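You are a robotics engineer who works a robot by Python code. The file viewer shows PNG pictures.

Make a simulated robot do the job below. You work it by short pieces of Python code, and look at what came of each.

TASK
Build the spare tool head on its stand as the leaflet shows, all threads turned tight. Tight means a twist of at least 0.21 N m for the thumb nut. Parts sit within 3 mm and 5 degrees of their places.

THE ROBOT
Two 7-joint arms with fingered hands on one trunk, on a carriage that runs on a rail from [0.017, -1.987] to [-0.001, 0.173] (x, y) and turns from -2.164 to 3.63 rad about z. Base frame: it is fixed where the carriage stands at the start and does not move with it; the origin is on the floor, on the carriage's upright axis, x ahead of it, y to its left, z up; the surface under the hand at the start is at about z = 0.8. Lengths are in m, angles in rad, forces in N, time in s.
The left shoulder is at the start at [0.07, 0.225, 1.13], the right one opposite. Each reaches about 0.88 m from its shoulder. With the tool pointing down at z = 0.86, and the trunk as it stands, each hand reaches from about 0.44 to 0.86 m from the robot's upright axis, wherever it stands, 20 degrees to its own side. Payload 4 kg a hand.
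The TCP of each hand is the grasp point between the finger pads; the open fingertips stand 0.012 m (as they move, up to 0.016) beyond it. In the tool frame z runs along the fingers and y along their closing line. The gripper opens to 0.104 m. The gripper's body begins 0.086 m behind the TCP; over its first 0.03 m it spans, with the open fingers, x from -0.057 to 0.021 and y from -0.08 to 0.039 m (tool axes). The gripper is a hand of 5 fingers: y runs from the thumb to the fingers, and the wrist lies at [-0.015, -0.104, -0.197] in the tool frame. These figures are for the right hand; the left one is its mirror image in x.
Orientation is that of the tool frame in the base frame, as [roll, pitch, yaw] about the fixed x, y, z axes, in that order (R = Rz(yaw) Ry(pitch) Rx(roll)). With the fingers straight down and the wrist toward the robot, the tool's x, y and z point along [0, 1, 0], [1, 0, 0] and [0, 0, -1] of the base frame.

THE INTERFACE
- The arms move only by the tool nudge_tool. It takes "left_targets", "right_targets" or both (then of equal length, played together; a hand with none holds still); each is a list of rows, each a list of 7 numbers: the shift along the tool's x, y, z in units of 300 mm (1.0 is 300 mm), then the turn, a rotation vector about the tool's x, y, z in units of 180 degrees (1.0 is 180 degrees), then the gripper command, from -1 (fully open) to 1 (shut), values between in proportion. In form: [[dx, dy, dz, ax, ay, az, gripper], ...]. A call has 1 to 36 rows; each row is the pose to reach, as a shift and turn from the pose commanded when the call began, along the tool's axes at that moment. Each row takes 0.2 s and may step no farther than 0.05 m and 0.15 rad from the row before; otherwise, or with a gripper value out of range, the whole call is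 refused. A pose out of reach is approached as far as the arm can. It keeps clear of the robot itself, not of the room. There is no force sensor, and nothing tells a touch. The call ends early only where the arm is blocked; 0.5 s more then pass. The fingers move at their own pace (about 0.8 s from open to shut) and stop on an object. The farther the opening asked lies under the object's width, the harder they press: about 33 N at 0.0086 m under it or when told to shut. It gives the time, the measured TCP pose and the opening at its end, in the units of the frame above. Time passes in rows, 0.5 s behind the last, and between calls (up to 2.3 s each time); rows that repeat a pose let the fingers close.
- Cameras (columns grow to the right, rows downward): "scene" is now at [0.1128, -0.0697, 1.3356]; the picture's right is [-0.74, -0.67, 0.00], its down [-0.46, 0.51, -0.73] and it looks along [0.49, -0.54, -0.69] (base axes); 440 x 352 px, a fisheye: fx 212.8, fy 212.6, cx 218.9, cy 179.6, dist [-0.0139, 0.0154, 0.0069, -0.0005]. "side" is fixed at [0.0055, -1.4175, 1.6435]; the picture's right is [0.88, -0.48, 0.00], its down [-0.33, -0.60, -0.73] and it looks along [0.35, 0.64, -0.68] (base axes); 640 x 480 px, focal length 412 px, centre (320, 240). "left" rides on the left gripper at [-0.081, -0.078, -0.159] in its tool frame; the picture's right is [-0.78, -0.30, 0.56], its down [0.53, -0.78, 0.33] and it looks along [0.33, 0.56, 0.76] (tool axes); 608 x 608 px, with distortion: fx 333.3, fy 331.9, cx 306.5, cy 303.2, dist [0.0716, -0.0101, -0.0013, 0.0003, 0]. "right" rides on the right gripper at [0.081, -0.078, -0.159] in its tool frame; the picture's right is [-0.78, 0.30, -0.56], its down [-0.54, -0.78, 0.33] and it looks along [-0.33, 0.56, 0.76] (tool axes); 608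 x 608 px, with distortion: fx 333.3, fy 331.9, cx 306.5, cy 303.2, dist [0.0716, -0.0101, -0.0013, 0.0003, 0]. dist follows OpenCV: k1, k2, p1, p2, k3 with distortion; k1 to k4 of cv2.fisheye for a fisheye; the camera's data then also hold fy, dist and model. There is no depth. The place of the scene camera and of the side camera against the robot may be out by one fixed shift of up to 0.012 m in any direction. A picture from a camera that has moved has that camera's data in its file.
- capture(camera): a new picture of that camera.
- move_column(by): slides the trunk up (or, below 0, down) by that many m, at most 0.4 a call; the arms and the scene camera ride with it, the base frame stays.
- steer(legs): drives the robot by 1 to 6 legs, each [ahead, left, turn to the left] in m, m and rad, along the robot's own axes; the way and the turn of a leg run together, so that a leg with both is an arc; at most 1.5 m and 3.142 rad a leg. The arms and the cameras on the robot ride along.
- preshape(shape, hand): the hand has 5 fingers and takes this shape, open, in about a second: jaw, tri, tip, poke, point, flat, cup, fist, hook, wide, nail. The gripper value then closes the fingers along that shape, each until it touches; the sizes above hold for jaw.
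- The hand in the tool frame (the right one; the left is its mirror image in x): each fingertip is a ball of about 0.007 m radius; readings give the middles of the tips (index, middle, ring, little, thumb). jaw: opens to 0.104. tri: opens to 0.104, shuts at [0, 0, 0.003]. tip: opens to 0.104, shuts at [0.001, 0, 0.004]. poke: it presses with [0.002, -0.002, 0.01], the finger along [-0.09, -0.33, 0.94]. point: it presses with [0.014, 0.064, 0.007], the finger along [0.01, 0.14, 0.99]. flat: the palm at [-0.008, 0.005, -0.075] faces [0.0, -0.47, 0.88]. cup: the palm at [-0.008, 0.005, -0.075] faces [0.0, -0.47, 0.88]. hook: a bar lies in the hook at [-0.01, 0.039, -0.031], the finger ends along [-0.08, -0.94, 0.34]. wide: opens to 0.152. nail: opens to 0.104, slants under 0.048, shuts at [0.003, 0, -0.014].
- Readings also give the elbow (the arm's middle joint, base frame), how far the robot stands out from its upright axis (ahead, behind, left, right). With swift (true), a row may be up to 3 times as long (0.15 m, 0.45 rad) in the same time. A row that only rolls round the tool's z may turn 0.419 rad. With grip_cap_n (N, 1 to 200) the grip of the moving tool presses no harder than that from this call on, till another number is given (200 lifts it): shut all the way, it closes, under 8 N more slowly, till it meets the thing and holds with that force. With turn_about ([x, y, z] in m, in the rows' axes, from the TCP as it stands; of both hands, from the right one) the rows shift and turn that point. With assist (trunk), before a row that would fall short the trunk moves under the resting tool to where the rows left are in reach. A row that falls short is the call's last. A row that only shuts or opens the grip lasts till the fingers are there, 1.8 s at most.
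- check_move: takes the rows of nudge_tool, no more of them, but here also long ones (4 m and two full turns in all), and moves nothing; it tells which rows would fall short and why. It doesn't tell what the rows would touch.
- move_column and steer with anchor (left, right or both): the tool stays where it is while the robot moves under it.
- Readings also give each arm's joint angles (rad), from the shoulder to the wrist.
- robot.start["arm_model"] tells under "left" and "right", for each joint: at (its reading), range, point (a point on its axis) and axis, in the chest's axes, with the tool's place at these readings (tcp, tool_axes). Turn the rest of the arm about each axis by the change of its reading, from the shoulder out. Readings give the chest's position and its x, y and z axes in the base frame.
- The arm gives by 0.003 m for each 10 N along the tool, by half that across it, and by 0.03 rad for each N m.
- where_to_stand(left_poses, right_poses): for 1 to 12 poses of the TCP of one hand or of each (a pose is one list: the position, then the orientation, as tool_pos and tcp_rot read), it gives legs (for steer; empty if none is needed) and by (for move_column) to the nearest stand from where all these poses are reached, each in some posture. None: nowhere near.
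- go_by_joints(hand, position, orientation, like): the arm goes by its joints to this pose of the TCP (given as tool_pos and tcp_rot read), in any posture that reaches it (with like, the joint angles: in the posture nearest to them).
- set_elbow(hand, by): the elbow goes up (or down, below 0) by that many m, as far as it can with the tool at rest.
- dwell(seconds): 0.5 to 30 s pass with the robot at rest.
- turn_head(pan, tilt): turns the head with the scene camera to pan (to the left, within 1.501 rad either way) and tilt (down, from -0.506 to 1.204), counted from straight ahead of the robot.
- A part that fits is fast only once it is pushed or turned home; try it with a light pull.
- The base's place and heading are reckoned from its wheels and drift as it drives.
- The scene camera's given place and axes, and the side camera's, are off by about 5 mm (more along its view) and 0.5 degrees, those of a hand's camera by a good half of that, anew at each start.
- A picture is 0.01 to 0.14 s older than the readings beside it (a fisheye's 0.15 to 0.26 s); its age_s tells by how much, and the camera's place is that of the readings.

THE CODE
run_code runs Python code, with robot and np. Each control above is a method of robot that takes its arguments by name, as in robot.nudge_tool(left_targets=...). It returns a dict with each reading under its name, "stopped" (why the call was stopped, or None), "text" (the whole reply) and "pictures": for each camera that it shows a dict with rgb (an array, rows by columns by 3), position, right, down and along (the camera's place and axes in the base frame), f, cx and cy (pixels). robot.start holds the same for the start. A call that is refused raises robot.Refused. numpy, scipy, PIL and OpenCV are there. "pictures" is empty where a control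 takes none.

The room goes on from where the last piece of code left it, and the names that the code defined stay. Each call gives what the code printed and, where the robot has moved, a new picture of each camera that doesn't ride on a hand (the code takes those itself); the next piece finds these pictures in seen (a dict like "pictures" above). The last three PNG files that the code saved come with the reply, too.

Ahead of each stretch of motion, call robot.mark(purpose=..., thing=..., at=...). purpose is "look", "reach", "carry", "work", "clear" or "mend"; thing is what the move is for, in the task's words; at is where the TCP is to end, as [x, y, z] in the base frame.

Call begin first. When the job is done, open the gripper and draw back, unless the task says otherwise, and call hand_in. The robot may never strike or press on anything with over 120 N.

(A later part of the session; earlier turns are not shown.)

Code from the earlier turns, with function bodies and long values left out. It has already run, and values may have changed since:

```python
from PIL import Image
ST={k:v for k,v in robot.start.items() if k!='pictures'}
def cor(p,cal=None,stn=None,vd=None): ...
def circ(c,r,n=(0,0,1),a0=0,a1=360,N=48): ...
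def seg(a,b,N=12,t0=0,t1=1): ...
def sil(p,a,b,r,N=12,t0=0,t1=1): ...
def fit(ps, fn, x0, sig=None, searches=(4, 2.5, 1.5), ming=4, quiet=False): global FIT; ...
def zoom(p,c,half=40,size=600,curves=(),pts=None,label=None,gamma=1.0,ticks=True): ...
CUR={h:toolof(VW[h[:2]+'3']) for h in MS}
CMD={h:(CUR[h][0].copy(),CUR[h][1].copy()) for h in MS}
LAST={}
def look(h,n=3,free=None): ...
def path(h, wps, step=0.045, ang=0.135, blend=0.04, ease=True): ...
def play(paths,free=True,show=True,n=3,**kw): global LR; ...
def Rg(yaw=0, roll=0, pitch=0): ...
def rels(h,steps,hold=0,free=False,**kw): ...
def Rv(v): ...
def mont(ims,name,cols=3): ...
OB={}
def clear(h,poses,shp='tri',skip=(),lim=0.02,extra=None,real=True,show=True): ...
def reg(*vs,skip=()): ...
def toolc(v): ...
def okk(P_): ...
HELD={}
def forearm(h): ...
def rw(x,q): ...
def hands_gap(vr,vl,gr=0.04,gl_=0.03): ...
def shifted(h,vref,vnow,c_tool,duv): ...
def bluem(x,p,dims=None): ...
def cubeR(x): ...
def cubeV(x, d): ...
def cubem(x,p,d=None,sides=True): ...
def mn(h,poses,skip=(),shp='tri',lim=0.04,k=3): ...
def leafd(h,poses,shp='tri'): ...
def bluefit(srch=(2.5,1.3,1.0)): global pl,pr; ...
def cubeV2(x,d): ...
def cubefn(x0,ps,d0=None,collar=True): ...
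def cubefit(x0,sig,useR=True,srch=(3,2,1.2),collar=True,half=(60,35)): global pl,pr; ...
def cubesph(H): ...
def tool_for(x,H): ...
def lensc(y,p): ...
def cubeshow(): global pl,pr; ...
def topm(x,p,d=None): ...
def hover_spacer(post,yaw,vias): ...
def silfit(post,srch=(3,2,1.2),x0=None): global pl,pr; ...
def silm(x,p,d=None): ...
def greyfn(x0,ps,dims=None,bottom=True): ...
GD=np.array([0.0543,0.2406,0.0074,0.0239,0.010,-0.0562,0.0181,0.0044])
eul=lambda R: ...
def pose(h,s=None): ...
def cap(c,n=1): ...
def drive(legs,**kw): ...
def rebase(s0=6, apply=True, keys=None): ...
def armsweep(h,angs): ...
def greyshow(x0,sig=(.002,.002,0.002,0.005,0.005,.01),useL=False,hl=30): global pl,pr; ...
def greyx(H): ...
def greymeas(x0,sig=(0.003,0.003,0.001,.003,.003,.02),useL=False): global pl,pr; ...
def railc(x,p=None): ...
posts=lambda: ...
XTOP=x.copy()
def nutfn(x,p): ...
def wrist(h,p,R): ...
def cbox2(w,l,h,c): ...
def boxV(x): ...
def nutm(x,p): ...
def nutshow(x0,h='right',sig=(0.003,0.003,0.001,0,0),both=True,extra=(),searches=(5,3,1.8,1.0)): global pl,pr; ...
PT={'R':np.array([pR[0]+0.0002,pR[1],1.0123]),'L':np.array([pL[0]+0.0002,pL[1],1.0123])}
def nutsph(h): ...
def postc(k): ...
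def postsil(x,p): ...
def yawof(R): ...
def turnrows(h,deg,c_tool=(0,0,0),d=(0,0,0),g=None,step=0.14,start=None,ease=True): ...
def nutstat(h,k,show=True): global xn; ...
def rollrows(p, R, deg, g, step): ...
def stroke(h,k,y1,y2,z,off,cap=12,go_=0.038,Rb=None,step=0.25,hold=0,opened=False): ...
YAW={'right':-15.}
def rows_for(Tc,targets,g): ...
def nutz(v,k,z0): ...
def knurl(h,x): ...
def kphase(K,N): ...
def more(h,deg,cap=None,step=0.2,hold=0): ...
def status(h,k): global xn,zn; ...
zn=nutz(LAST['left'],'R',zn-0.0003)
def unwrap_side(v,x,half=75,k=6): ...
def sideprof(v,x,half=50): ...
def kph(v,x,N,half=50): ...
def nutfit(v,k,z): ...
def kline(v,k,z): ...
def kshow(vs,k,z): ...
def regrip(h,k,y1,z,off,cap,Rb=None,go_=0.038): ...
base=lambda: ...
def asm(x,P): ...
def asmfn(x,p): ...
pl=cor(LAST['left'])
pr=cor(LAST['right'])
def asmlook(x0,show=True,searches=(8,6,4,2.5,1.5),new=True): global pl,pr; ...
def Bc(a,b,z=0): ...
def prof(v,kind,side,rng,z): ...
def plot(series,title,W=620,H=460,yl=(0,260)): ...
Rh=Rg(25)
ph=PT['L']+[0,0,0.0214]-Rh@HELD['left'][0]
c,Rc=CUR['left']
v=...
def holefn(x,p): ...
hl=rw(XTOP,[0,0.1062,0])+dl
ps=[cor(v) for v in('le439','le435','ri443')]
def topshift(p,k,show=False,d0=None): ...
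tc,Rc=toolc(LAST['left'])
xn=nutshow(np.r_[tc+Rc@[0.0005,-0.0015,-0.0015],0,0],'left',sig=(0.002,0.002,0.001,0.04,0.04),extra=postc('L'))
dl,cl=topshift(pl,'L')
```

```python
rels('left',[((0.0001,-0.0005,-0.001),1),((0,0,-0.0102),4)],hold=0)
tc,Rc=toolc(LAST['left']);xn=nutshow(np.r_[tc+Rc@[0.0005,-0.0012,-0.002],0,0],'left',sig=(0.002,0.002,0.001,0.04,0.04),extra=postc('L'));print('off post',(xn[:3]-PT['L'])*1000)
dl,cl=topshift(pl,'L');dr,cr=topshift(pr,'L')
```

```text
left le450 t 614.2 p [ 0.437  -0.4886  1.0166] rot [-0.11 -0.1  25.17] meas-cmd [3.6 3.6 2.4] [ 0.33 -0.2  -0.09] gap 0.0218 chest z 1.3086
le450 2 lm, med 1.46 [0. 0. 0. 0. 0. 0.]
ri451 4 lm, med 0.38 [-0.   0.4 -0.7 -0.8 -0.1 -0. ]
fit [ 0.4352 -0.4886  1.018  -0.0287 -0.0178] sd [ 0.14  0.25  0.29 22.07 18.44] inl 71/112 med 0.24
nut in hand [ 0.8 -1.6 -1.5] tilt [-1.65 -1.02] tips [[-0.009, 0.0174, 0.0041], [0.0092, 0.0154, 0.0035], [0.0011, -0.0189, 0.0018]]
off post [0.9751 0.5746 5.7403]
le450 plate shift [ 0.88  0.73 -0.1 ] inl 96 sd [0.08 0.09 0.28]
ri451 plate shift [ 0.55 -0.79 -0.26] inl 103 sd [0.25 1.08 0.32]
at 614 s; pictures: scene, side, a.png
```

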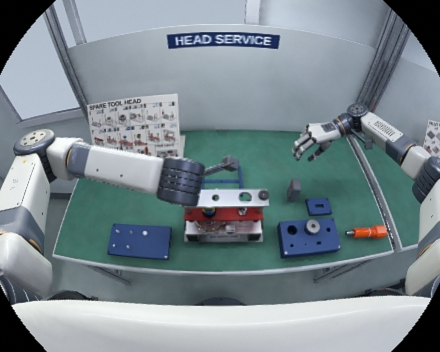

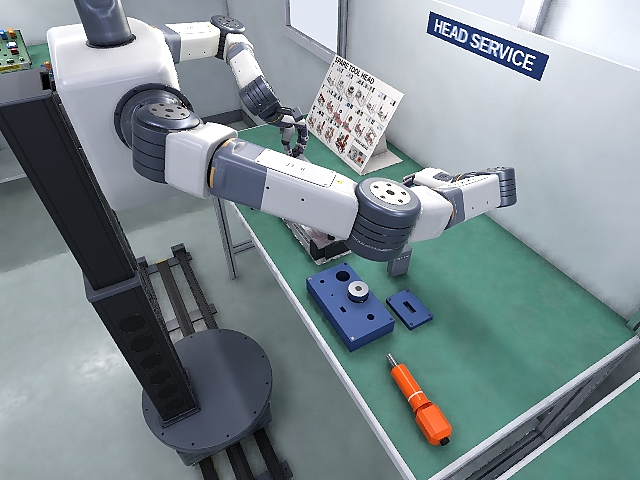

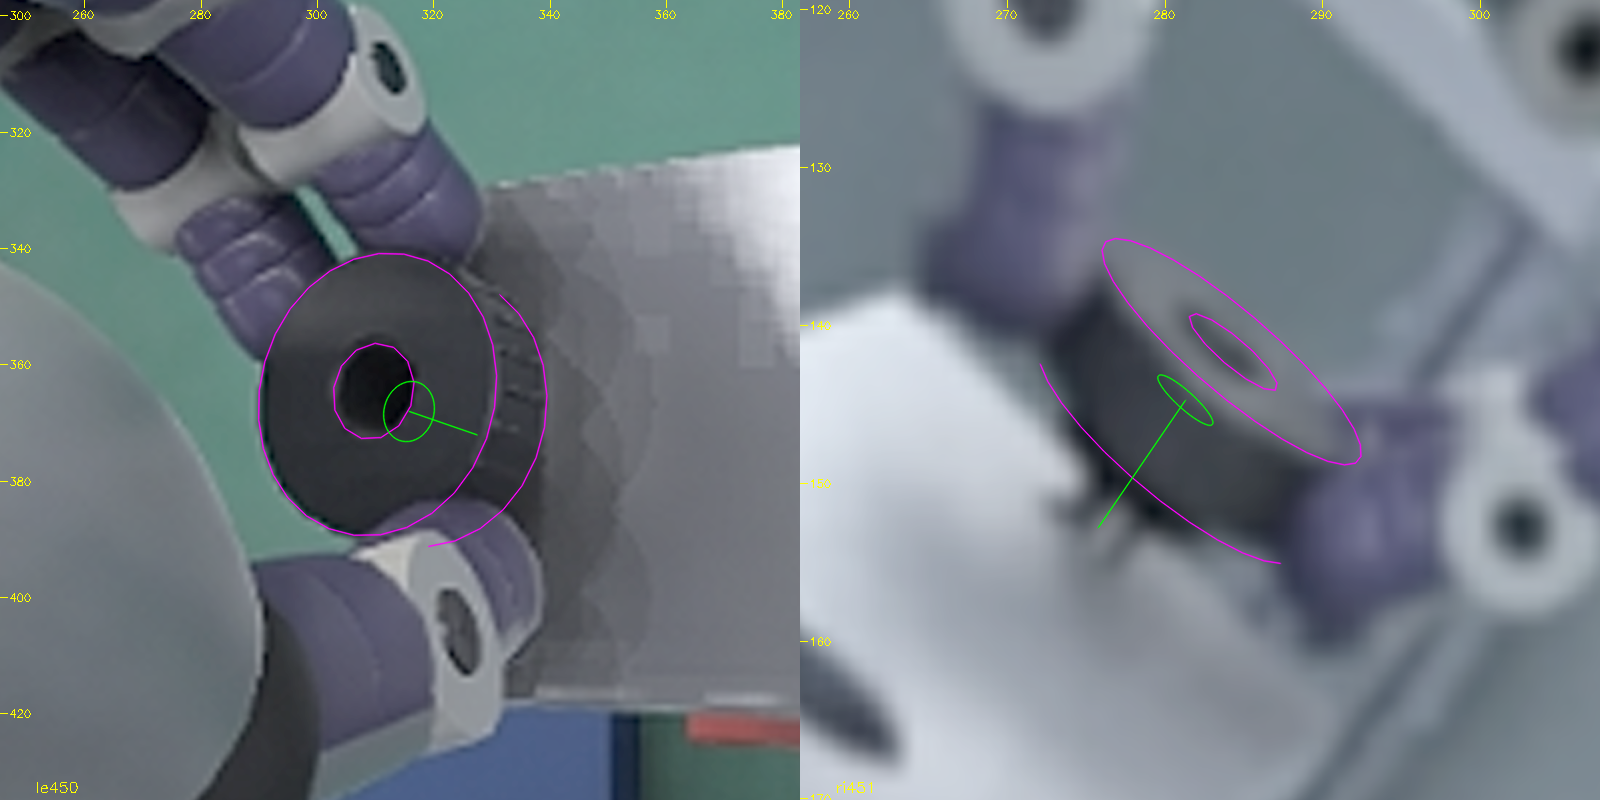

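```python
def turn2(h,deg,c_tool,d=(0,0,0),step=0.14,pre=None):
    p,R=CMD[h];v=[]
    if pre is not None: p=p+np.asarray(pre);v.append((p,R,1.0))
    rr=rollrows(p,R,deg,1.0,step);c=np.asarray(c_tool,float);n=len(rr)
    return v+[(p+R@c-q[1]@c+np.asarray(d)*(i+1)/n,q[1],1.0) for i,q in enumerate(rr)]
def lstat(k='L',h='left'):
    global xn,pl,pr
    look('right' if h=='left' else 'left');pl,pr=reg();ph,po=(pl,pr) if h=='left' else (pr,pl);d,_=topshift(ph,k);tc,Rc=toolc(LAST[h])
    xn=fit([ph],nutm,np.r_[PT[k][:2]+d[:2],zn,0,0],[0.002,0.002,0.0004,0,0],searches=(3,1.8,1.0),quiet=True)
    print('yaw %.1f'%yawof(Rc),'nut in hand',np.round(Rc.T@(xn[:3]-tc)*1000,1),'nut-post',np.round((xn[:3]-PT[k]-d)*1000,1),'tcp-post(view)',np.round((tc-PT[k]-d)*1000,1),'cmd-post',np.round((CMD[h][0]-PT[k])*1000,1),[ST[h+'_fingertips'][j] for j in(0,1,4)],ST[h+'_finger_gap'])
    mont([zoom(ph,xn[:3]-[0,0,0.004],50,700,nutm(xn,ph),gamma=0.5),zoom(po,xn[:3],20,700,gamma=0.6)],'a.png',2)
robot.mark(purpose='work',thing='left thumb nut',at=[float(a) for a in CUR['left'][0]])
zn=1.0186;YAW['left']=25.
v=turn2('left',-110,(0.0007,-0.0013,0),(0.0005,0,-0.0002),pre=(0,0,-0.0012))
if okk({'left':v}):
    play({'left':v},free=False,grip_cap_n=12);YAW['left']-=110;lstat();print(ST['left_joint angles'])
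```

```text
every row is in reach
left le452 t 617.8 p [ 0.4329 -0.4892  1.0156] rot [  0.14  -0.06 -84.79] meas-cmd [1.1 4.3 2.9] [ 0.34 -0.21 -0.05] gap 0.0204 chest z 1.3107
le452 6 lm, med 0.30 [-0.2 -0.4  0.5  0.4 -0.2  0.1]
ri453 4 lm, med 0.38 [-0.1  0.4 -0.7 -1.  -0.  -0.1]
le452 plate shift [ 0.02  1.6  -0.36] inl 95 sd [0.13 0.21 0.28]
yaw -84.8 nut in hand [ 0.9 -2.5 -3. ] nut-post [-0.5  0.2  6.6] tcp-post(view) [-1.1 -2.4  3.6] cmd-post [-2.4 -4.3  0.5] [[-0.0085, 0.016, 0.0044], [0.0092, 0.0154, 0.0035], [0.001, -0.0191, 0.0033]] 0.0204
[1.735, 0.862, -2.091, 2.053, 1.805, -0.572, -0.513]
at 618 s; pictures: scene, side, a.png
```

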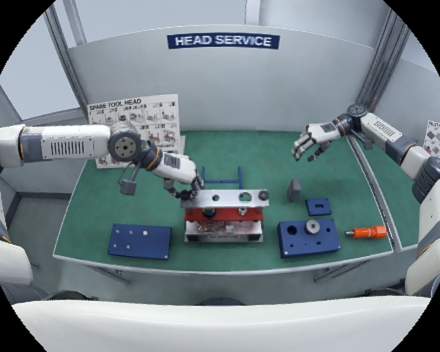

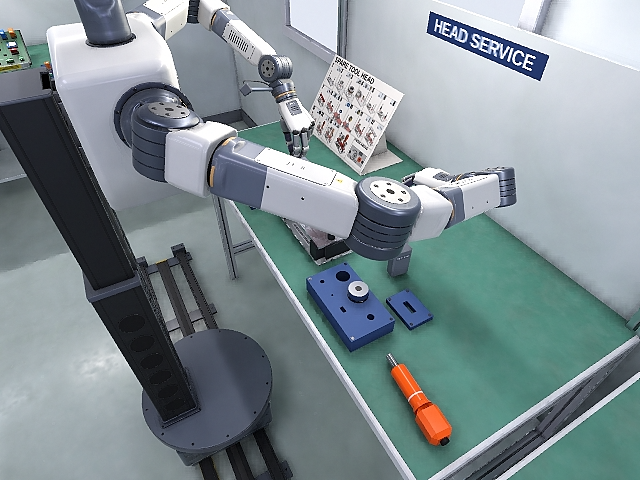

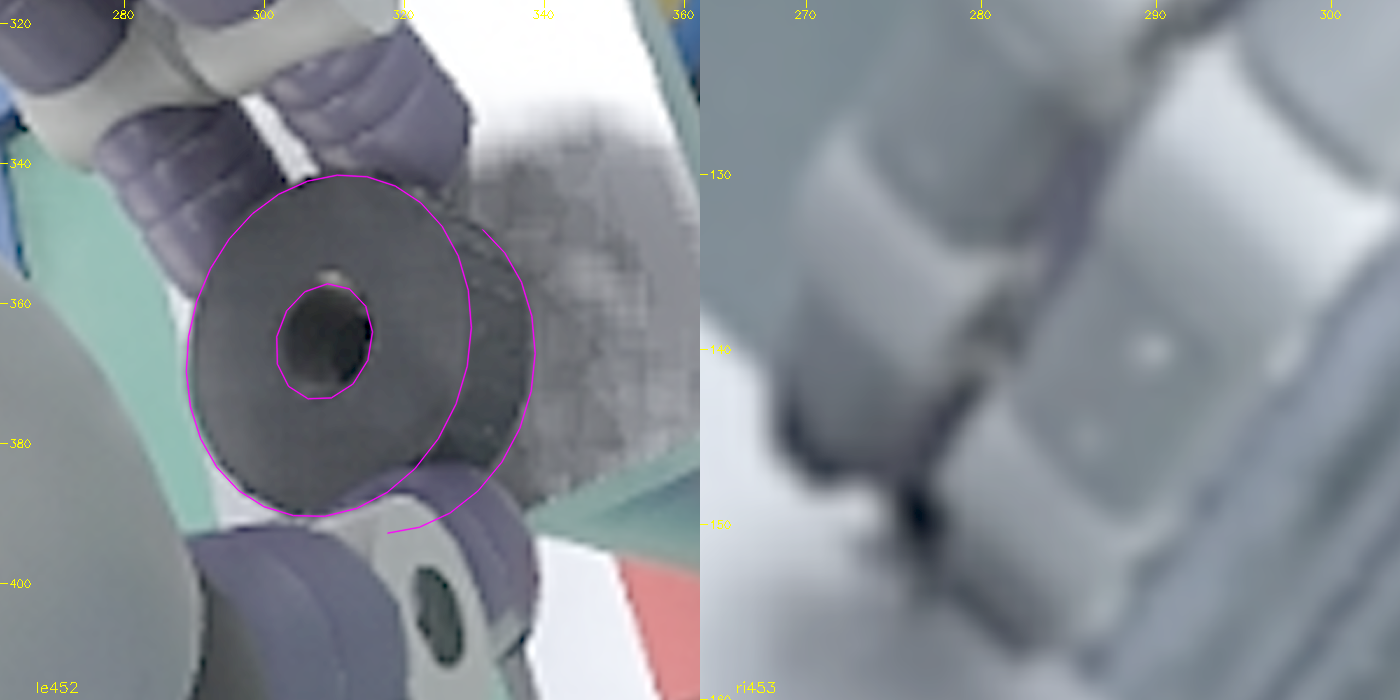

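```python
v=turn2('left',-115,(0.0007,-0.0013,0),(0.0008,0.0008,-0.0002))
if okk({'left':v}):
    play({'left':v},free=False);YAW['left']-=115;zn=1.0182;lstat();print(ST['left_joint angles'],ST.get("left joints allow a turn about the tool's z of"));forearm('left')
    for v_,z in(('ri451',1.0185),(LAST['right'],1.0178)): nutz(v_,'L',z)
```

```text
every row is in reach
left le454 t 621.4 p [ 0.434  -0.4863  1.0142] rot [  0.14  -0.   160.41] meas-cmd [1.8 3.9 1.6] [ 0.25 -0.01  0.16] gap 0.0212 chest z 1.3071
le454 2 lm, med 2.04 [0. 0. 0. 0. 0. 0.]
ri455 4 lm, med 0.40 [-0.   0.4 -0.7 -0.9 -0.  -0. ]
le454 plate shift [ 1.57  1.71 -0.78] inl 83 sd [0.15 0.23 0.31]
yaw 160.4 nut in hand [ 0.2 -3.4 -4. ] nut-post [ 1.3 -0.2  6.7] tcp-post(view) [-1.8  1.1  2.7] cmd-post [-2.  -1.1  0.3] [[-0.0086, 0.0152, 0.0038], [0.0091, 0.0153, 0.0035], [-0.0003, -0.0203, 0.0032]] 0.0212
[1.592, 0.379, -1.881, 1.585, 2.066, -1.703, -2.321] [1.047, -2.094]
left forearm {} wrist [ 0.5271 -0.5349  1.2112] elbow [ 0.3996 -0.2605  1.3068]
ri451 plate [ 0.33  0.   -0.63] nut [-0.08  0.    5.42] height over plate 19.56 inl 30
ri455 plate [ 0.18  0.   -0.89] nut [-0.46  0.    4.49] height over plate 18.89 inl 28
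at 621 s; pictures: scene, side, a.png
```

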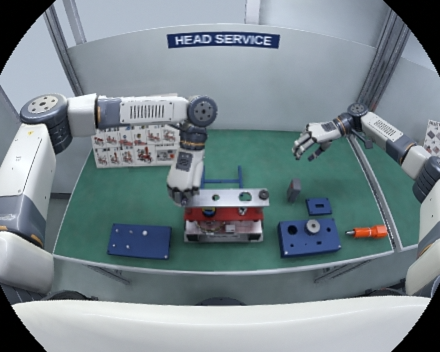

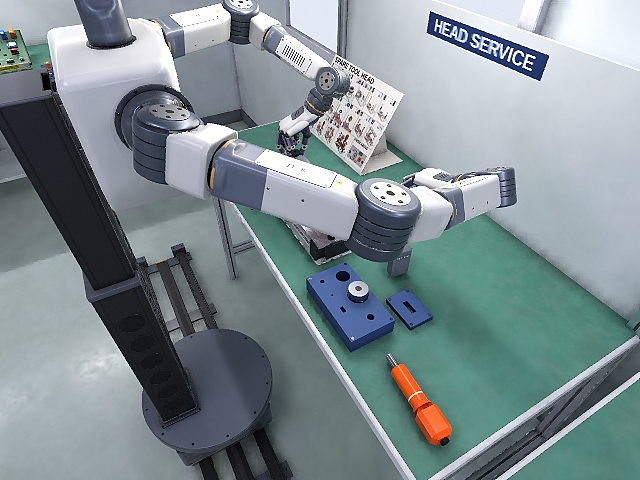

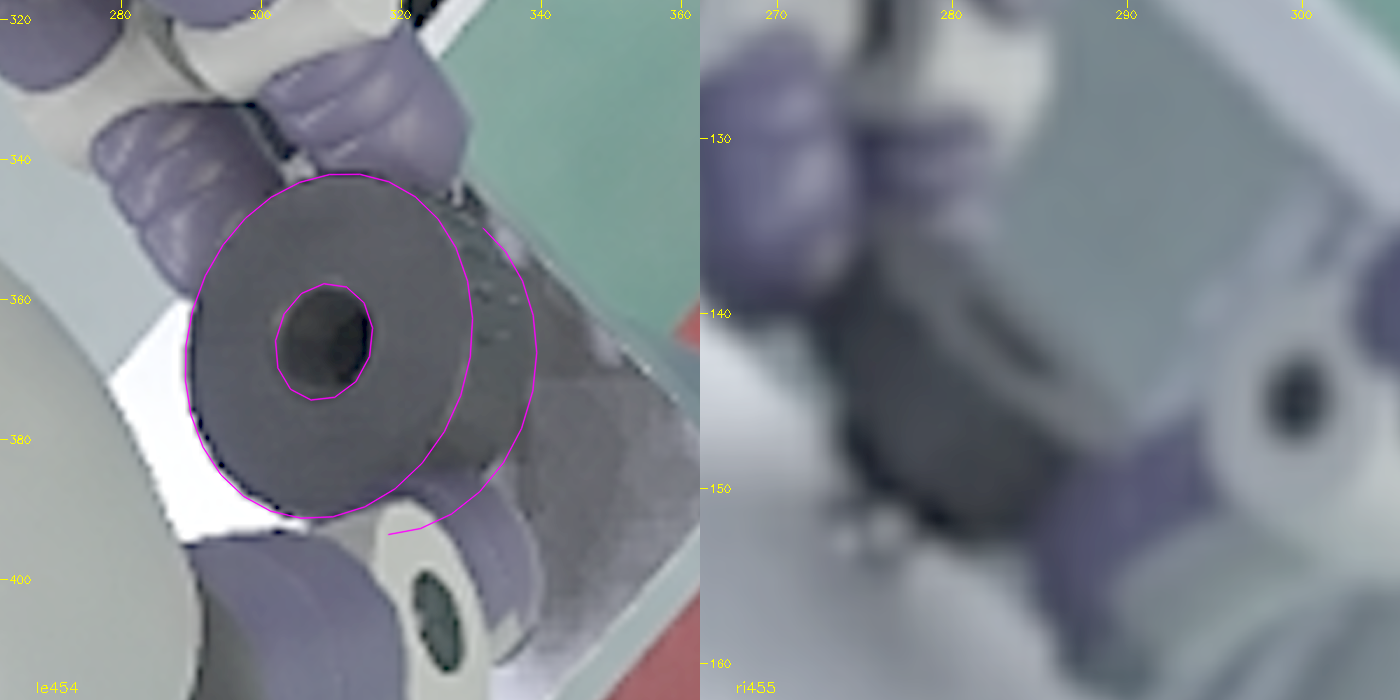

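```python
RBL=Rv(np.radians([0.3,-0.1,0]));zn=1.0183;hs=[18.89]
for i in range(5):
    r=stroke('left','L',25,-205,max(zn-0.0039,1.0108),(-0.0014,-0.0024),Rb=RBL)
    if not r or r.get('stopped'): break
    zn-=0.0008;lstat();z1=nutz(LAST['right'],'L',zn-0.0012);hs.append((z1-XTOP[2])*1000)
    tc,Rc=toolc(LAST['left']);e=Rc.T@(xn[:3]-tc)
    if np.hypot(e[0],e[1])>0.0045 or hs[-2]-hs[-1]<0.35: print('stop to look');break
print(np.round(hs,2),ST['left_joint angles'])
```

```text
34 rows
every row is in reach
left le456 t 630.7 p [ 0.4349 -0.4885  1.0163] rot [  0.38  -0.14 154.73] meas-cmd [2.1 3.1 1.9] [ 0.01  0.19 -0.27] gap 0.022 chest z 1.315
le456 2 lm, med 2.71 [0. 0. 0. 0. 0. 0.]
ri457 4 lm, med 0.19 [ 0.4 -0.   0.1  0.2  0.5 -0.2]
le456 plate shift [ 2.15  0.77 -0.19] inl 111 sd [0.15 0.13 0.24]
yaw 154.7 nut in hand [-0.6 -1.6 -1.2] nut-post [ 0.2 -0.2  5.4] tcp-post(view) [-1.5 -0.1  4.2] cmd-post [-1.4 -2.4  2.1] [[-0.0081, 0.017, 0.0041], [0.0091, 0.0153, 0.0035], [-0.0012, -0.0194, 0.0029]] 0.022
ri457 plate [-0.37  0.   -0.23] nut [-0.35  0.    4.4 ] height over plate 18.13 inl 24
35 rows
every row is in reach
left le458 t 640.3 p [ 0.4334 -0.4869  1.0141] rot [  0.22  -0.11 154.84] meas-cmd [0.5 4.6 0.5] [ 0.14  0.09 -0.16] gap 0.0197 chest z 1.3151
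le458 2 lm, med 1.84 [0. 0. 0. 0. 0. 0.]
ri459 3 lm, med 0.07 [ 0.2 -0.1  0.2  0.3  0.3  0. ]
le458 plate shift [ 0.8   1.65 -0.73] inl 104 sd [0.14 0.13 0.25]
yaw 154.8 nut in hand [-0.4 -2.4 -2.5] nut-post [ 0.7 -0.1  5.1] tcp-post(view) [-1.7  0.6  2.6] cmd-post [-1.4 -2.4  1.3] [[-0.0093, 0.0163, 0.0039], [0.0104, 0.0153, 0.0035], [-0.0002, -0.0191, 0.0027]] 0.0197
ri459 plate [-0.32  0.    0.01] nut [-0.61  0.    3.93] height over plate 17.43 inl 23
35 rows
every row is in reach
left le460 t 650.0 p [ 0.4337 -0.4866  1.0149] rot [  0.    -0.53 154.52] meas-cmd [0.9 5.  2.1] [ 0.52  0.38 -0.48] gap 0.0209 chest z 1.3132
le460 1 lm, med 2.38 [0. 0. 0. 0. 0. 0.]
ri461 4 lm, med 0.14 [ 0.2 -0.1  0.2  0.2  0.2 -0.1]
le460 plate shift [ 0.31  2.32 -0.3 ] inl 104 sd [0.14 0.13 0.24]
yaw 154.5 nut in hand [-0.1 -1.3 -1. ] nut-post [ 0.5 -0.2  3.9] tcp-post(view) [-0.8  0.3  2.9] cmd-post [-1.4 -2.4  0.5] [[-0.0089, 0.0173, 0.0041], [0.0088, 0.0156, 0.0038], [-0.0002, -0.0191, 0.0027]] 0.0209
ri461 plate [-0.52  0.   -0.09] nut [-0.59  0.    3.11] height over plate 16.72 inl 18
35 rows
every row is in reach
left le462 t 659.3 p [ 0.4334 -0.4871  1.0135] rot [  0.24  -0.4  154.42] meas-cmd [0.6 4.5 1.5] [ 0.25  0.36 -0.58] gap 0.0195 chest z 1.3161
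le462 2 lm, med 1.25 [0. 0. 0. 0. 0. 0.]
ri463 3 lm, med 0.45 [ 0.6  0.4  0.4 -0.7  1.  -0.5]
le462 plate shift [ 0.19  1.03 -0.3 ] inl 102 sd [0.14 0.12 0.23]
yaw 154.4 nut in hand [ 0.5 -2.2 -1.6] nut-post [ 0.8 -0.3  3.1] tcp-post(view) [-1.   1.1  1.5] cmd-post [-1.4 -2.4 -0.3] [[-0.0089, 0.0164, 0.0038], [0.0087, 0.0159, 0.0036], [0.0009, -0.0196, 0.0029]] 0.0195
ri463 plate [-0.58  0.   -0.33] nut [-0.51  0.    1.97] height over plate 15.82 inl 25
35 rows
every row is in reach
left le464 t 669.2 p [ 0.4338 -0.487   1.0114] rot [ -0.13   0.07 154.97] meas-cmd [1.  4.6 0.2] [ 0.38 -0.22 -0.03] gap 0.0203 chest z 1.3159
le464 2 lm, med 1.40 [0. 0. 0. 0. 0. 0.]
ri465 3 lm, med 0.48 [-0.3 -0.5  0.   0.4 -0.5  0.3]
le464 plate shift [ 0.76  1.08 -0.82] inl 72 sd [0.16 0.15 0.32]
yaw 155.0 nut in hand [ 0.  -2.2 -2.9] nut-post [0.8 0.2 2.8] tcp-post(view) [-1.2  1.1 -0.1] cmd-post [-1.4 -2.4 -1.1] [[-0.0089, 0.0164, 0.0038], [0.0088, 0.0171, 0.0045], [0.0002, -0.0194, 0.0032]] 0.0203
ri465 plate [-0.35  0.   -0.06] nut [-0.63  0.    1.58] height over plate 15.15 inl 22
[18.89 18.13 17.43 16.72 15.82 15.15] [1.595, 0.347, -1.923, 1.581, 2.037, -1.698, -2.396]
at 669 s; pictures: scene, side, a.png
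```

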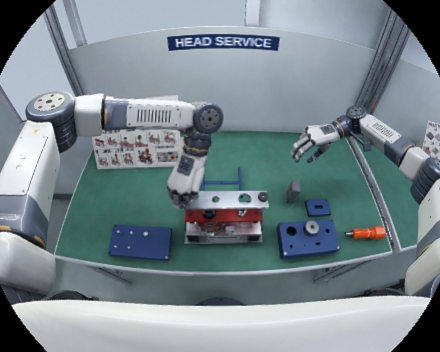

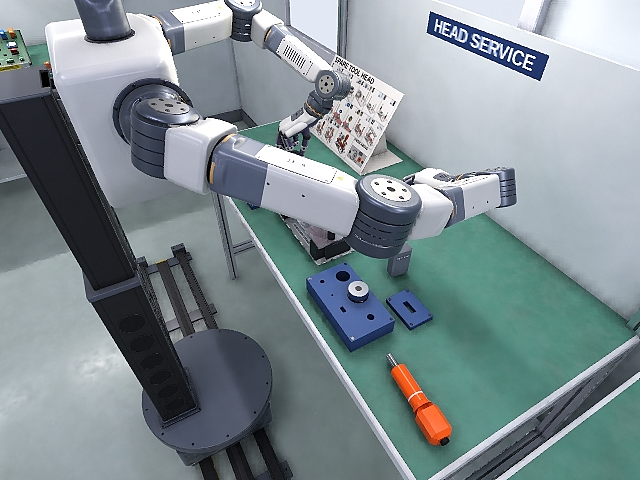

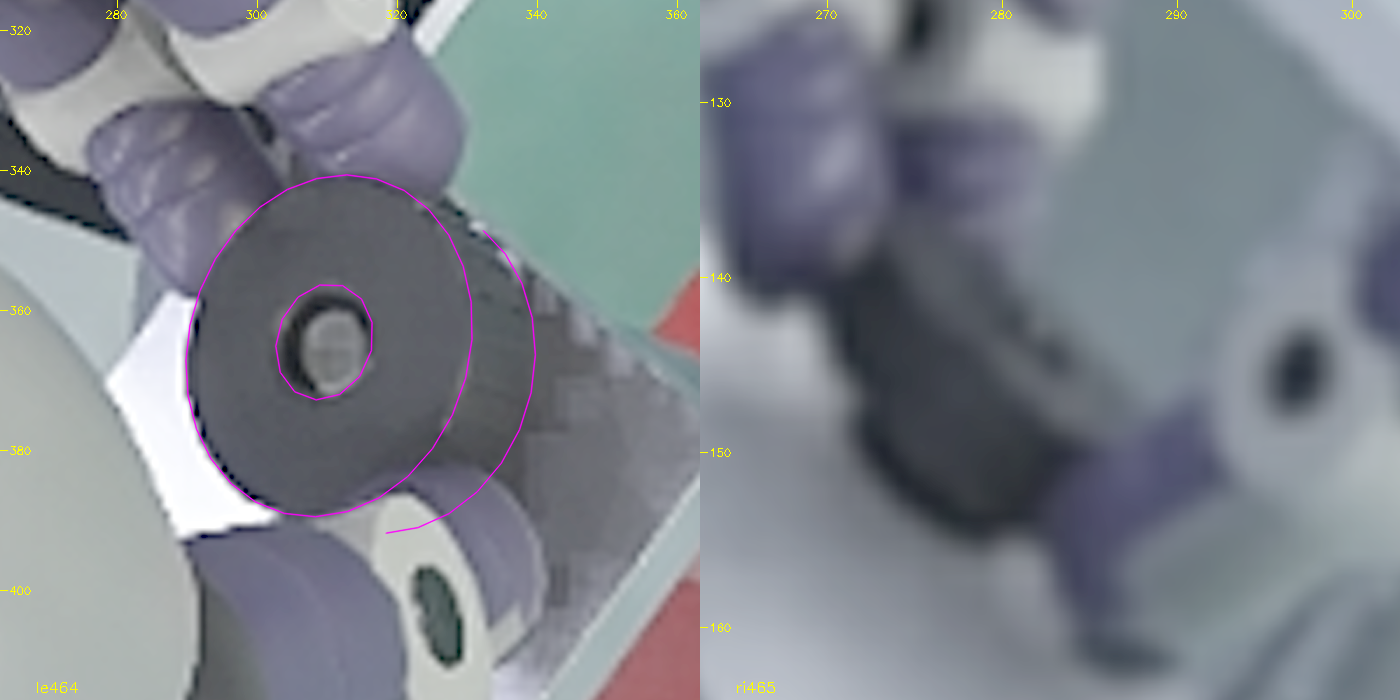

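```python
r=stroke('left','L',25,-135,1.0110,(-0.0010,-0.0026),Rb=RBL);zn=1.0141;lstat();vs=[LAST['left']];nutz(LAST['right'],'L',1.0135)
p,R=CMD['left'];play({'left':rollrows(p,R,-8,1.0,0.1)[1:]},free=False);YAW['left']-=8;lstat();vs.append(LAST['left']);nutz(LAST['right'],'L',1.0135)
def nutfit(v,k,z):
    p=cor(v);return fit([p],nutm,np.r_[PT[k][:2]+[0.0005,0.0008],z,0,0],[0.002,0.002,0.0004,0,0],searches=(5,3,1.8,1.0),quiet=True)
Image.open('a.png').save('b.png');kshow(['le464']+vs,'L',1.0141)
```

```text
30 rows
every row is in reach
left le466 t 677.8 p [ 0.4334 -0.4908  1.0123] rot [   0.21   -0.13 -135.28] meas-cmd [0.2 1.  1.3] [ 0.06 -0.16 -0.27] gap 0.0199 chest z 1.3118
le466 3 lm, med 0.28 [-0.1 -0.5  0.3  0.9 -0.2 -0. ]
ri467 4 lm, med 0.24 [-0.1 -0.1  0.3 -0.1  0.1 -0.1]
le466 plate shift [-0.77  0.46 -0.21] inl 45 sd [0.14 0.27 0.35]
yaw -135.3 nut in hand [-1.4 -2.4 -1.7] nut-post [0.1 0.3 2. ] tcp-post(view) [-0.7 -2.5  0.4] cmd-post [-1.  -2.6 -1.3] [[-0.0089, 0.0164, 0.0038], [0.0096, 0.0149, 0.0037], [-0.0024, -0.0197, 0.0024]] 0.0199
ri467 plate [-0.01  0.    0.21] nut [-0.19  0.    1.02] height over plate 14.32 inl 24
left le468 t 678.6 p [ 0.4321 -0.4897  1.0127] rot [  -0.08   -0.35 -142.85] meas-cmd [-1.1  2.1  1.7] [0.16 0.23 0.15] gap 0.0204 chest z 1.3118
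le468 3 lm, med 0.47 [-0.8  0.3  0.5 -0.3 -1.4  0.5]
ri469 4 lm, med 0.21 [-0.1 -0.1  0.3 -0.1  0.2 -0.1]
le468 plate shift [-0.38  0.45 -0.03] inl 40 sd [0.15 0.27 0.39]
yaw -142.8 nut in hand [-1.  -2.2 -1.2] nut-post [-0.1  0.   1.8] tcp-post(view) [-1.2 -2.1  0.6] cmd-post [-1.  -2.6 -1.3] [[-0.0089, 0.0164, 0.0038], [0.0096, 0.0149, 0.0037], [-0.0024, -0.0197, 0.0024]] 0.0204
ri469 plate [-0.    0.    0.18] nut [0.87 0.   1.6 ] height over plate 14.93 inl 19
at 679 s; pictures: scene, side, b.png, a.png
```

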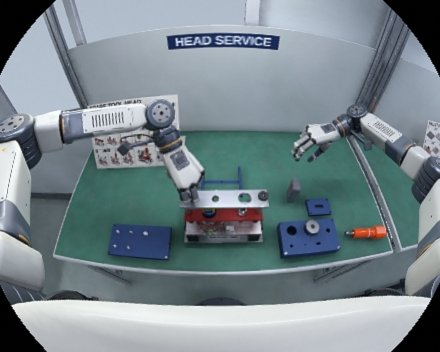

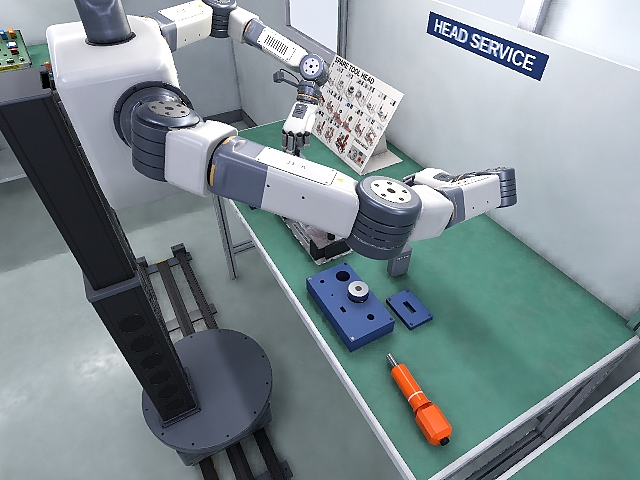

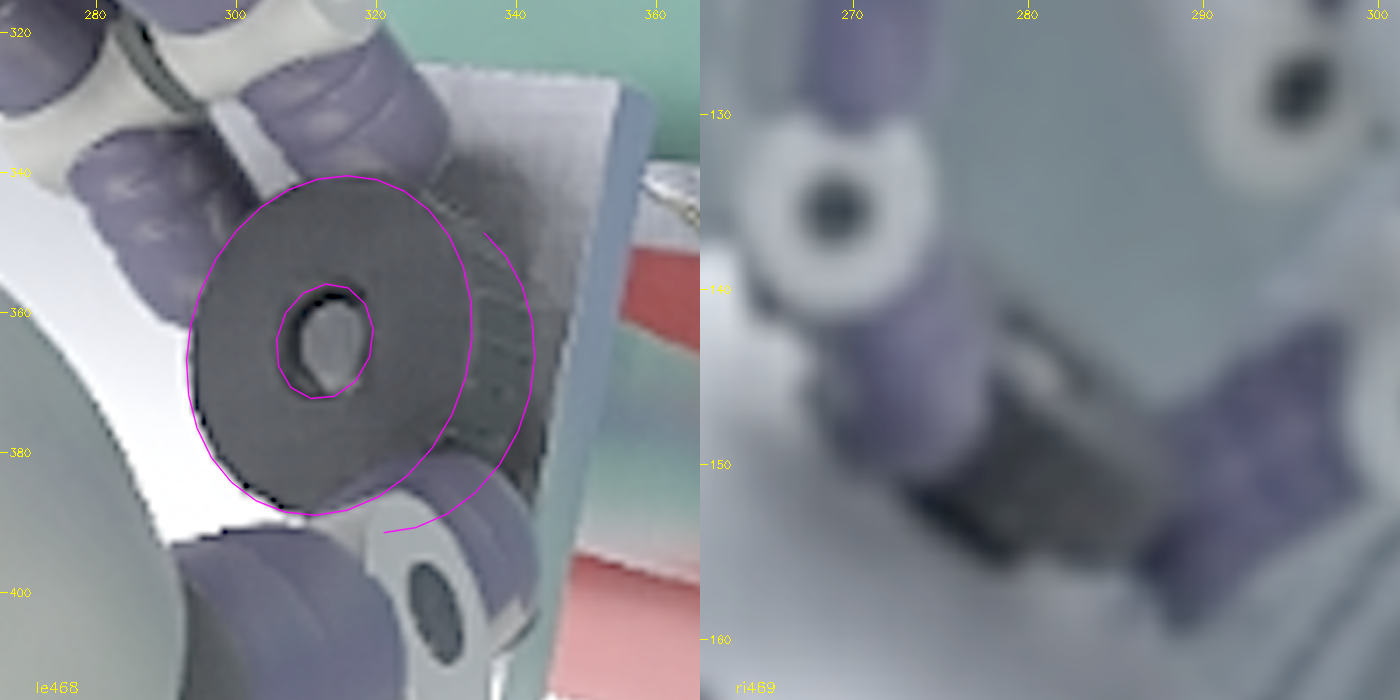

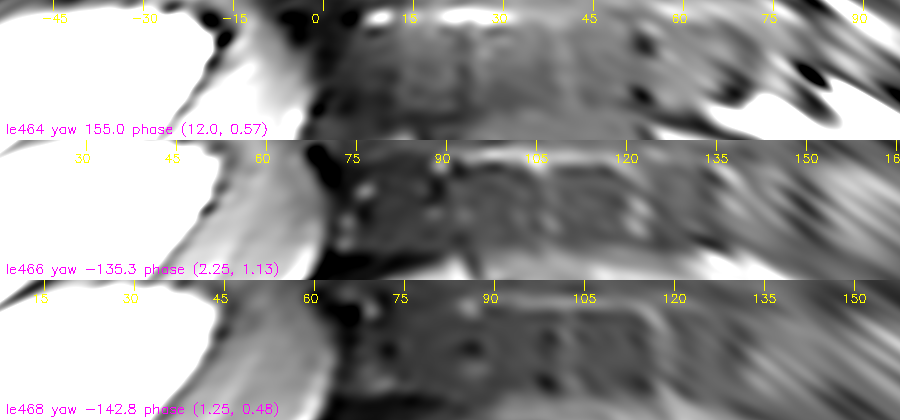

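```python
p,R=CMD['left'];play({'left':[(p,R,1.0)]+rollrows(p,R,-10,1.0,0.1)[1:]},free=False,grip_cap_n=25);YAW['left']-=10;lstat();vs.append(LAST['left'])
Image.open('a.png').save('b.png');kshow(vs,'L',1.0141)
```

```text
left le470 t 679.6 p [ 0.4339 -0.4893  1.012 ] rot [   0.08   -0.26 -152.79] meas-cmd [0.7 2.4 1. ] [0.11 0.09 0.21] gap 0.0182 chest z 1.3135
le470 2 lm, med 2.41 [0. 0. 0. 0. 0. 0.]
ri471 4 lm, med 0.19 [ 0.4  0.5 -0.1 -0.5  0.5 -0.6]
le470 plate shift [1.58 1.81 0.03] inl 52 sd [0.17 0.24 0.35]
yaw -152.8 nut in hand [-1.3 -2.1 -2.1] nut-post [-0.6  0.1  1.8] tcp-post(view) [-1.8 -2.  -0.4] cmd-post [-1.  -2.6 -1.3] [[-0.0085, 0.0164, 0.0039], [0.0087, 0.0157, 0.0028], [-0.0015, -0.0179, 0.0024]] 0.0182
at 680 s; pictures: scene, side, b.png, a.png
```

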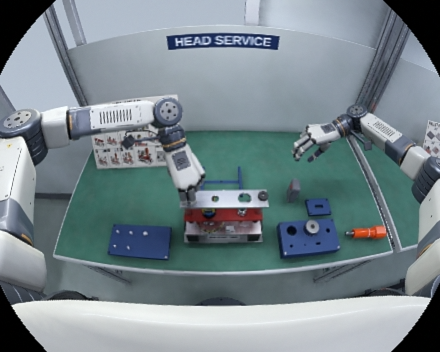

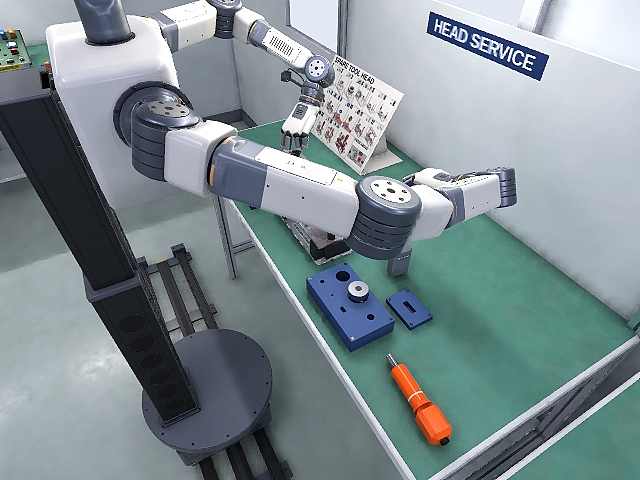

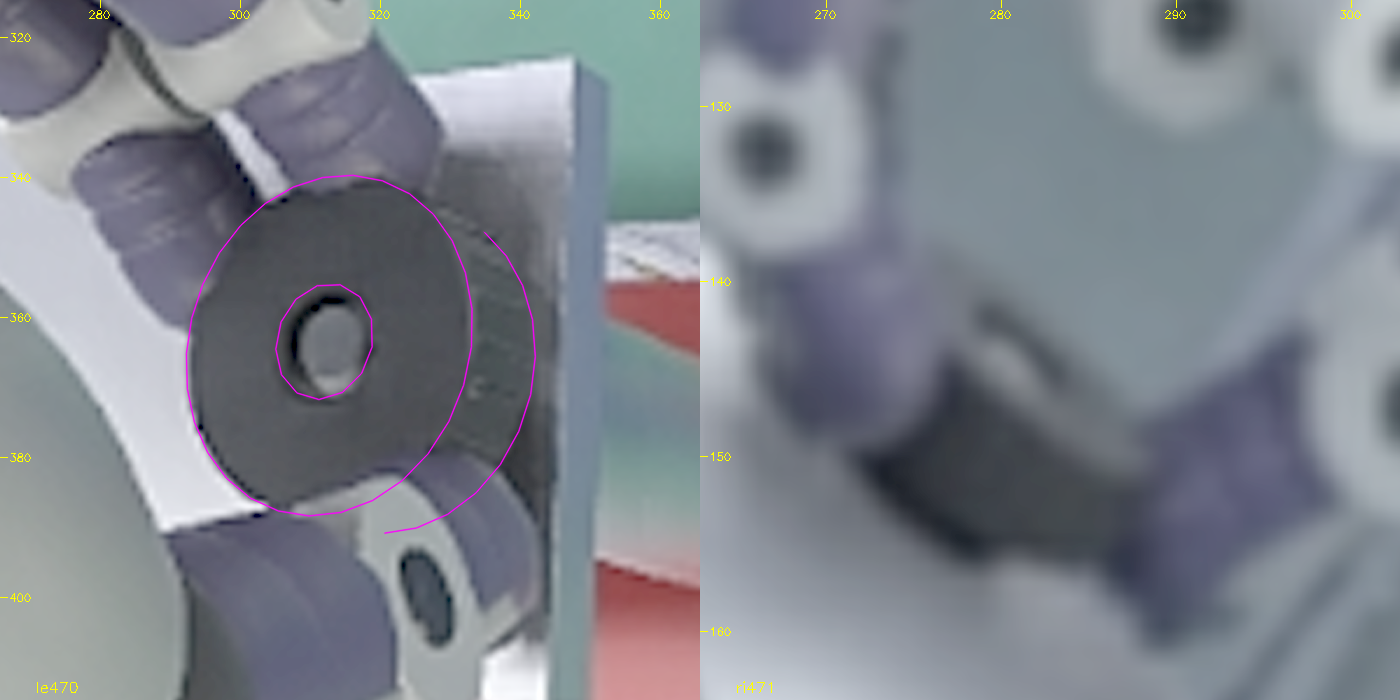

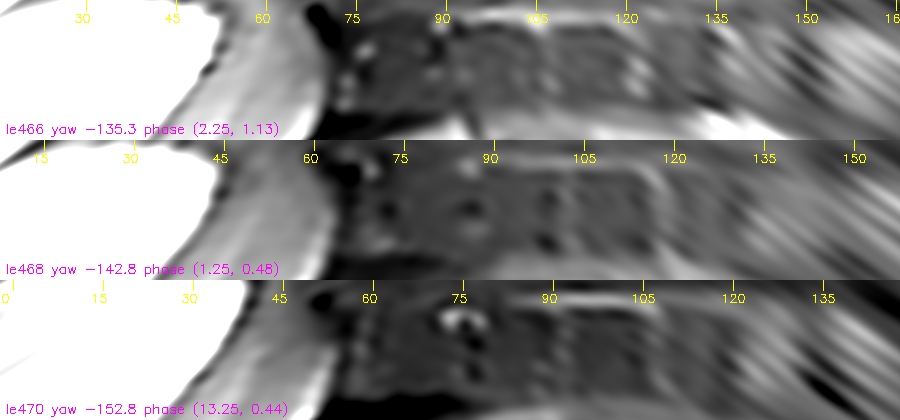

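```python
def tsteps(n,deg=-12,cap=None):
    for i in range(n):
        p,R=CMD['left'];v=rollrows(p,R,deg,1.0,0.11)[1:]
        if not okk({'left':v}): break
        play({'left':v},free=False,**({'grip_cap_n':cap} if cap else {}));YAW['left']+=deg;lstat();vs.append(LAST['left'])
        tc,Rc=toolc(LAST['left']);e=Rc.T@(xn[:3]-tc);t=np.array(ST['left_fingertips'])
        if abs(e[0])>0.0028 or abs(t[4][0])>0.0036: print('loaded: stop');break
    Image.open('a.png').save('b.png');kshow(vs[-5:],'L',1.0141)
tsteps(2)
```

```text
every row is in reach
left le472 t 680.5 p [ 0.4325 -0.4884  1.0125] rot [   0.08   -0.19 -165.09] meas-cmd [-0.8  3.4  1.5] [ 0.17  0.07 -0.09] gap 0.0174 chest z 1.3135
le472 2 lm, med 2.00 [0. 0. 0. 0. 0. 0.]
ri473 4 lm, med 0.26 [ 0.4  0.5 -0.1 -0.6  0.4 -0.7]
le472 plate shift [0.57 2.08 0.14] inl 46 sd [0.17 0.21 0.36]
yaw -165.1 nut in hand [-0.8 -2.3 -1.6] nut-post [-0.3  0.1  1.6] tcp-post(view) [-2.3 -1.2  0. ] cmd-post [-1.  -2.6 -1.3] [[-0.0106, 0.0147, 0.0031], [0.0088, 0.015, 0.004], [-0.0032, -0.0178, 0.0036]] 0.0174
every row is in reach
left le474 t 681.3 p [ 0.4326 -0.4882  1.012 ] rot [   0.16    0.09 -176.88] meas-cmd [-0.6  3.6  1. ] [ 0.14 -0.19  0.12] gap 0.0175 chest z 1.3132
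le474 4 lm, med 0.62 [-0.4 -0.3  0.4  0.3 -0.6 -1.1]
ri475 4 lm, med 0.20 [ 0.3  0.4 -0.1 -0.5  0.4 -0.6]
le474 plate shift [1.8  0.69 0.  ] inl 59 sd [0.12 0.2  0.35]
yaw -176.8 nut in hand [-0.3 -3.  -2. ] nut-post [-1.   0.4  1.8] tcp-post(view) [-4.  -0.1 -0.2] cmd-post [-1.  -2.6 -1.3] [[-0.0106, 0.0136, 0.0043], [0.0088, 0.015, 0.004], [-0.0032, -0.0178, 0.0036]] 0.0175
at 681 s; pictures: scene, side, b.png, a.png
```

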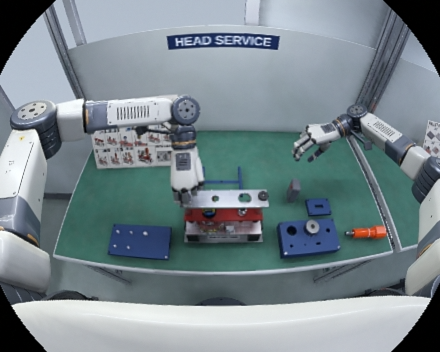

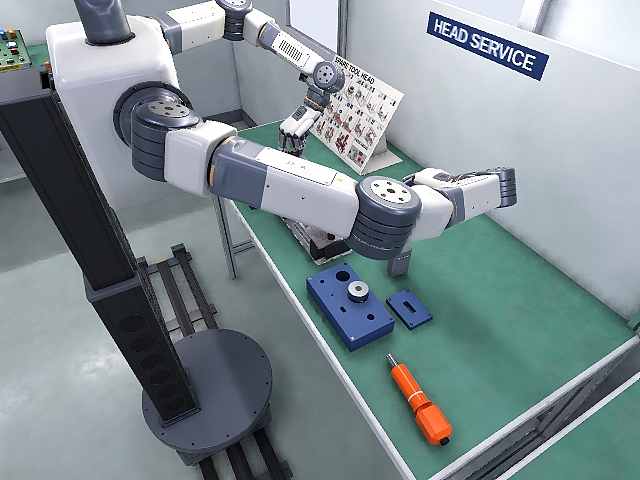

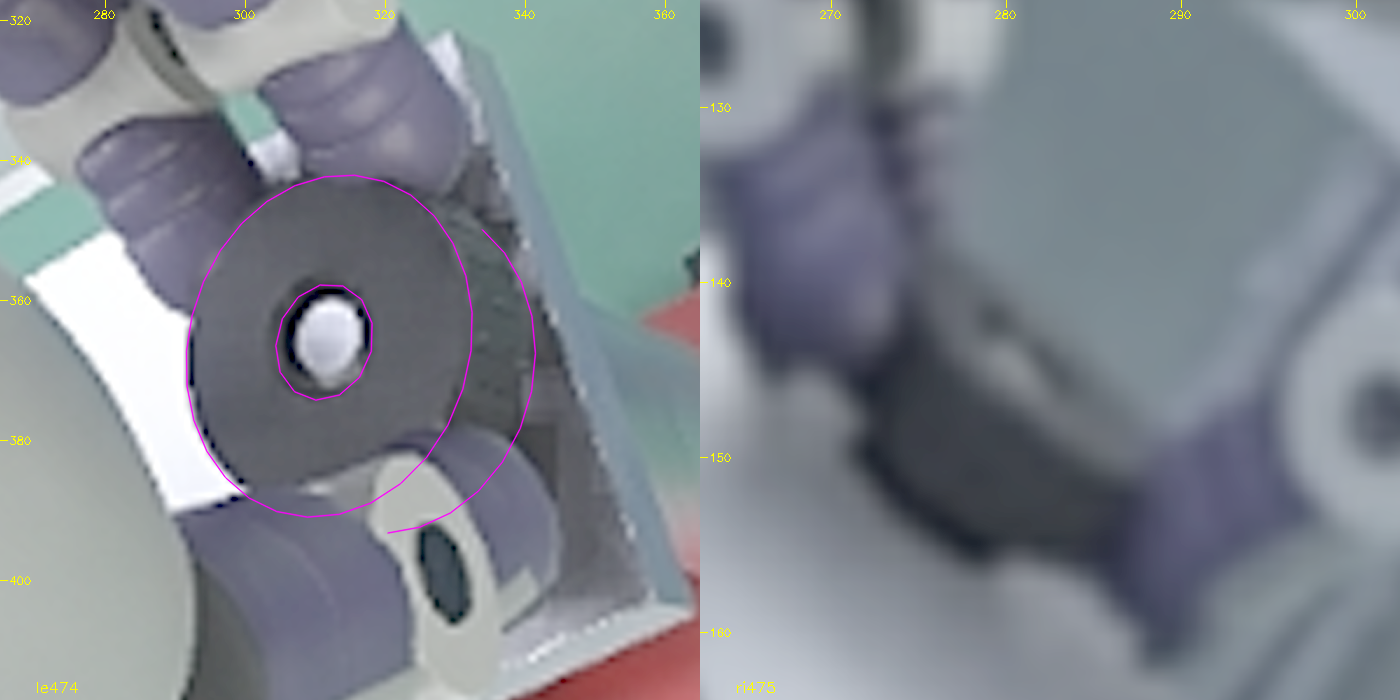

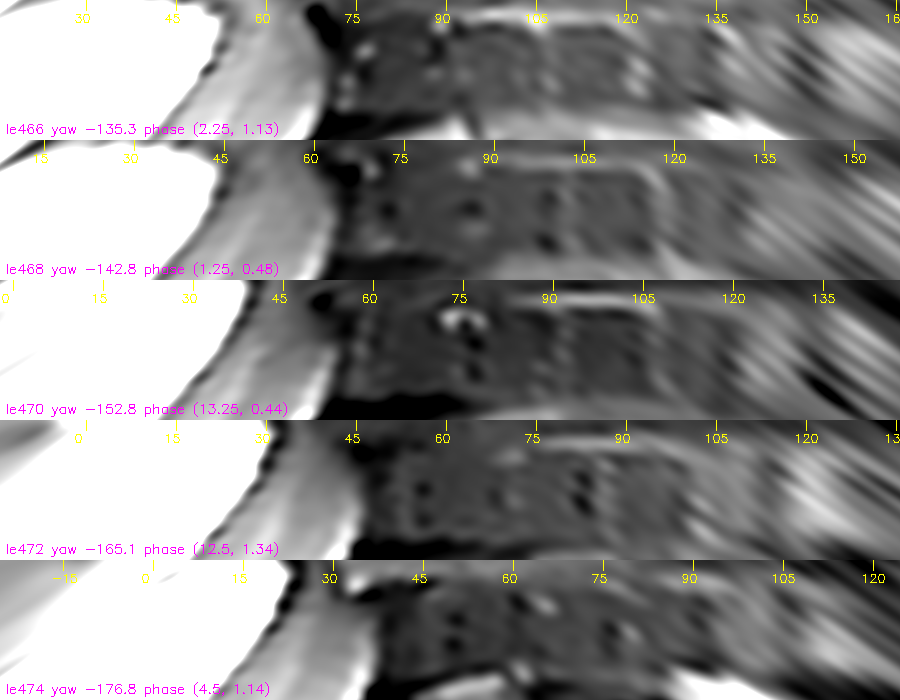

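```python
regrip('left','L',-145,1.0112,(-0.0002,-0.0022),28,Rb=RBL);lstat();vs=[vs[-1],LAST['left']]
tsteps(2)
```

```text
every row is in reach
left le476 t 685.1 p [ 0.4334 -0.4871  1.0124] rot [  -0.24   -0.04 -145.17] meas-cmd [-0.6  4.3  1.2] [ 0.47  0.07 -0.17] gap 0.0179 chest z 1.3134
le476 3 lm, med 0.34 [-0.2 -0.3  0.2  0.8 -0.2  0.3]
ri477 4 lm, med 0.16 [-0.1 -0.   0.1  0.1 -0.4 -0.3]
le476 plate shift [ 0.33  0.71 -0.05] inl 41 sd [0.16 0.26 0.37]
yaw -145.2 nut in hand [ 1.3 -0.1 -1.6] nut-post [-0.8 -0.1  1.8] tcp-post(view) [-1.6  1.   0.3] cmd-post [-0.2 -2.2 -1.1] [[-0.0088, 0.0161, 0.0042], [0.0099, 0.0168, 0.0037], [-0.0003, -0.0174, 0.0013]] 0.0179
every row is in reach
left le478 t 685.9 p [ 0.4329 -0.4874  1.0125] rot [   0.05    0.04 -157.23] meas-cmd [-1.2  4.   1.3] [ 0.27 -0.16 -0.23] gap 0.0172 chest z 1.3146
le478 2 lm, med 2.02 [0. 0. 0. 0. 0. 0.]
ri479 3 lm, med 0.27 [ 0.   0.5 -0.3 -1.   0.1 -0. ]
le478 plate shift [0.27 2.03 0.02] inl 51 sd [0.15 0.22 0.33]
yaw -157.2 nut in hand [ 0.1 -1.4 -1.6] nut-post [-0.3  0.2  1.7] tcp-post(view) [-1.6 -0.2  0.2] cmd-post [-0.2 -2.2 -1.1] [[-0.008, 0.0171, 0.0043], [0.01, 0.0158, 0.0045], [-0.0041, -0.0171, 0.0015]] 0.0172
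loaded: stop
at 686 s; pictures: scene, side, b.png, a.png
```

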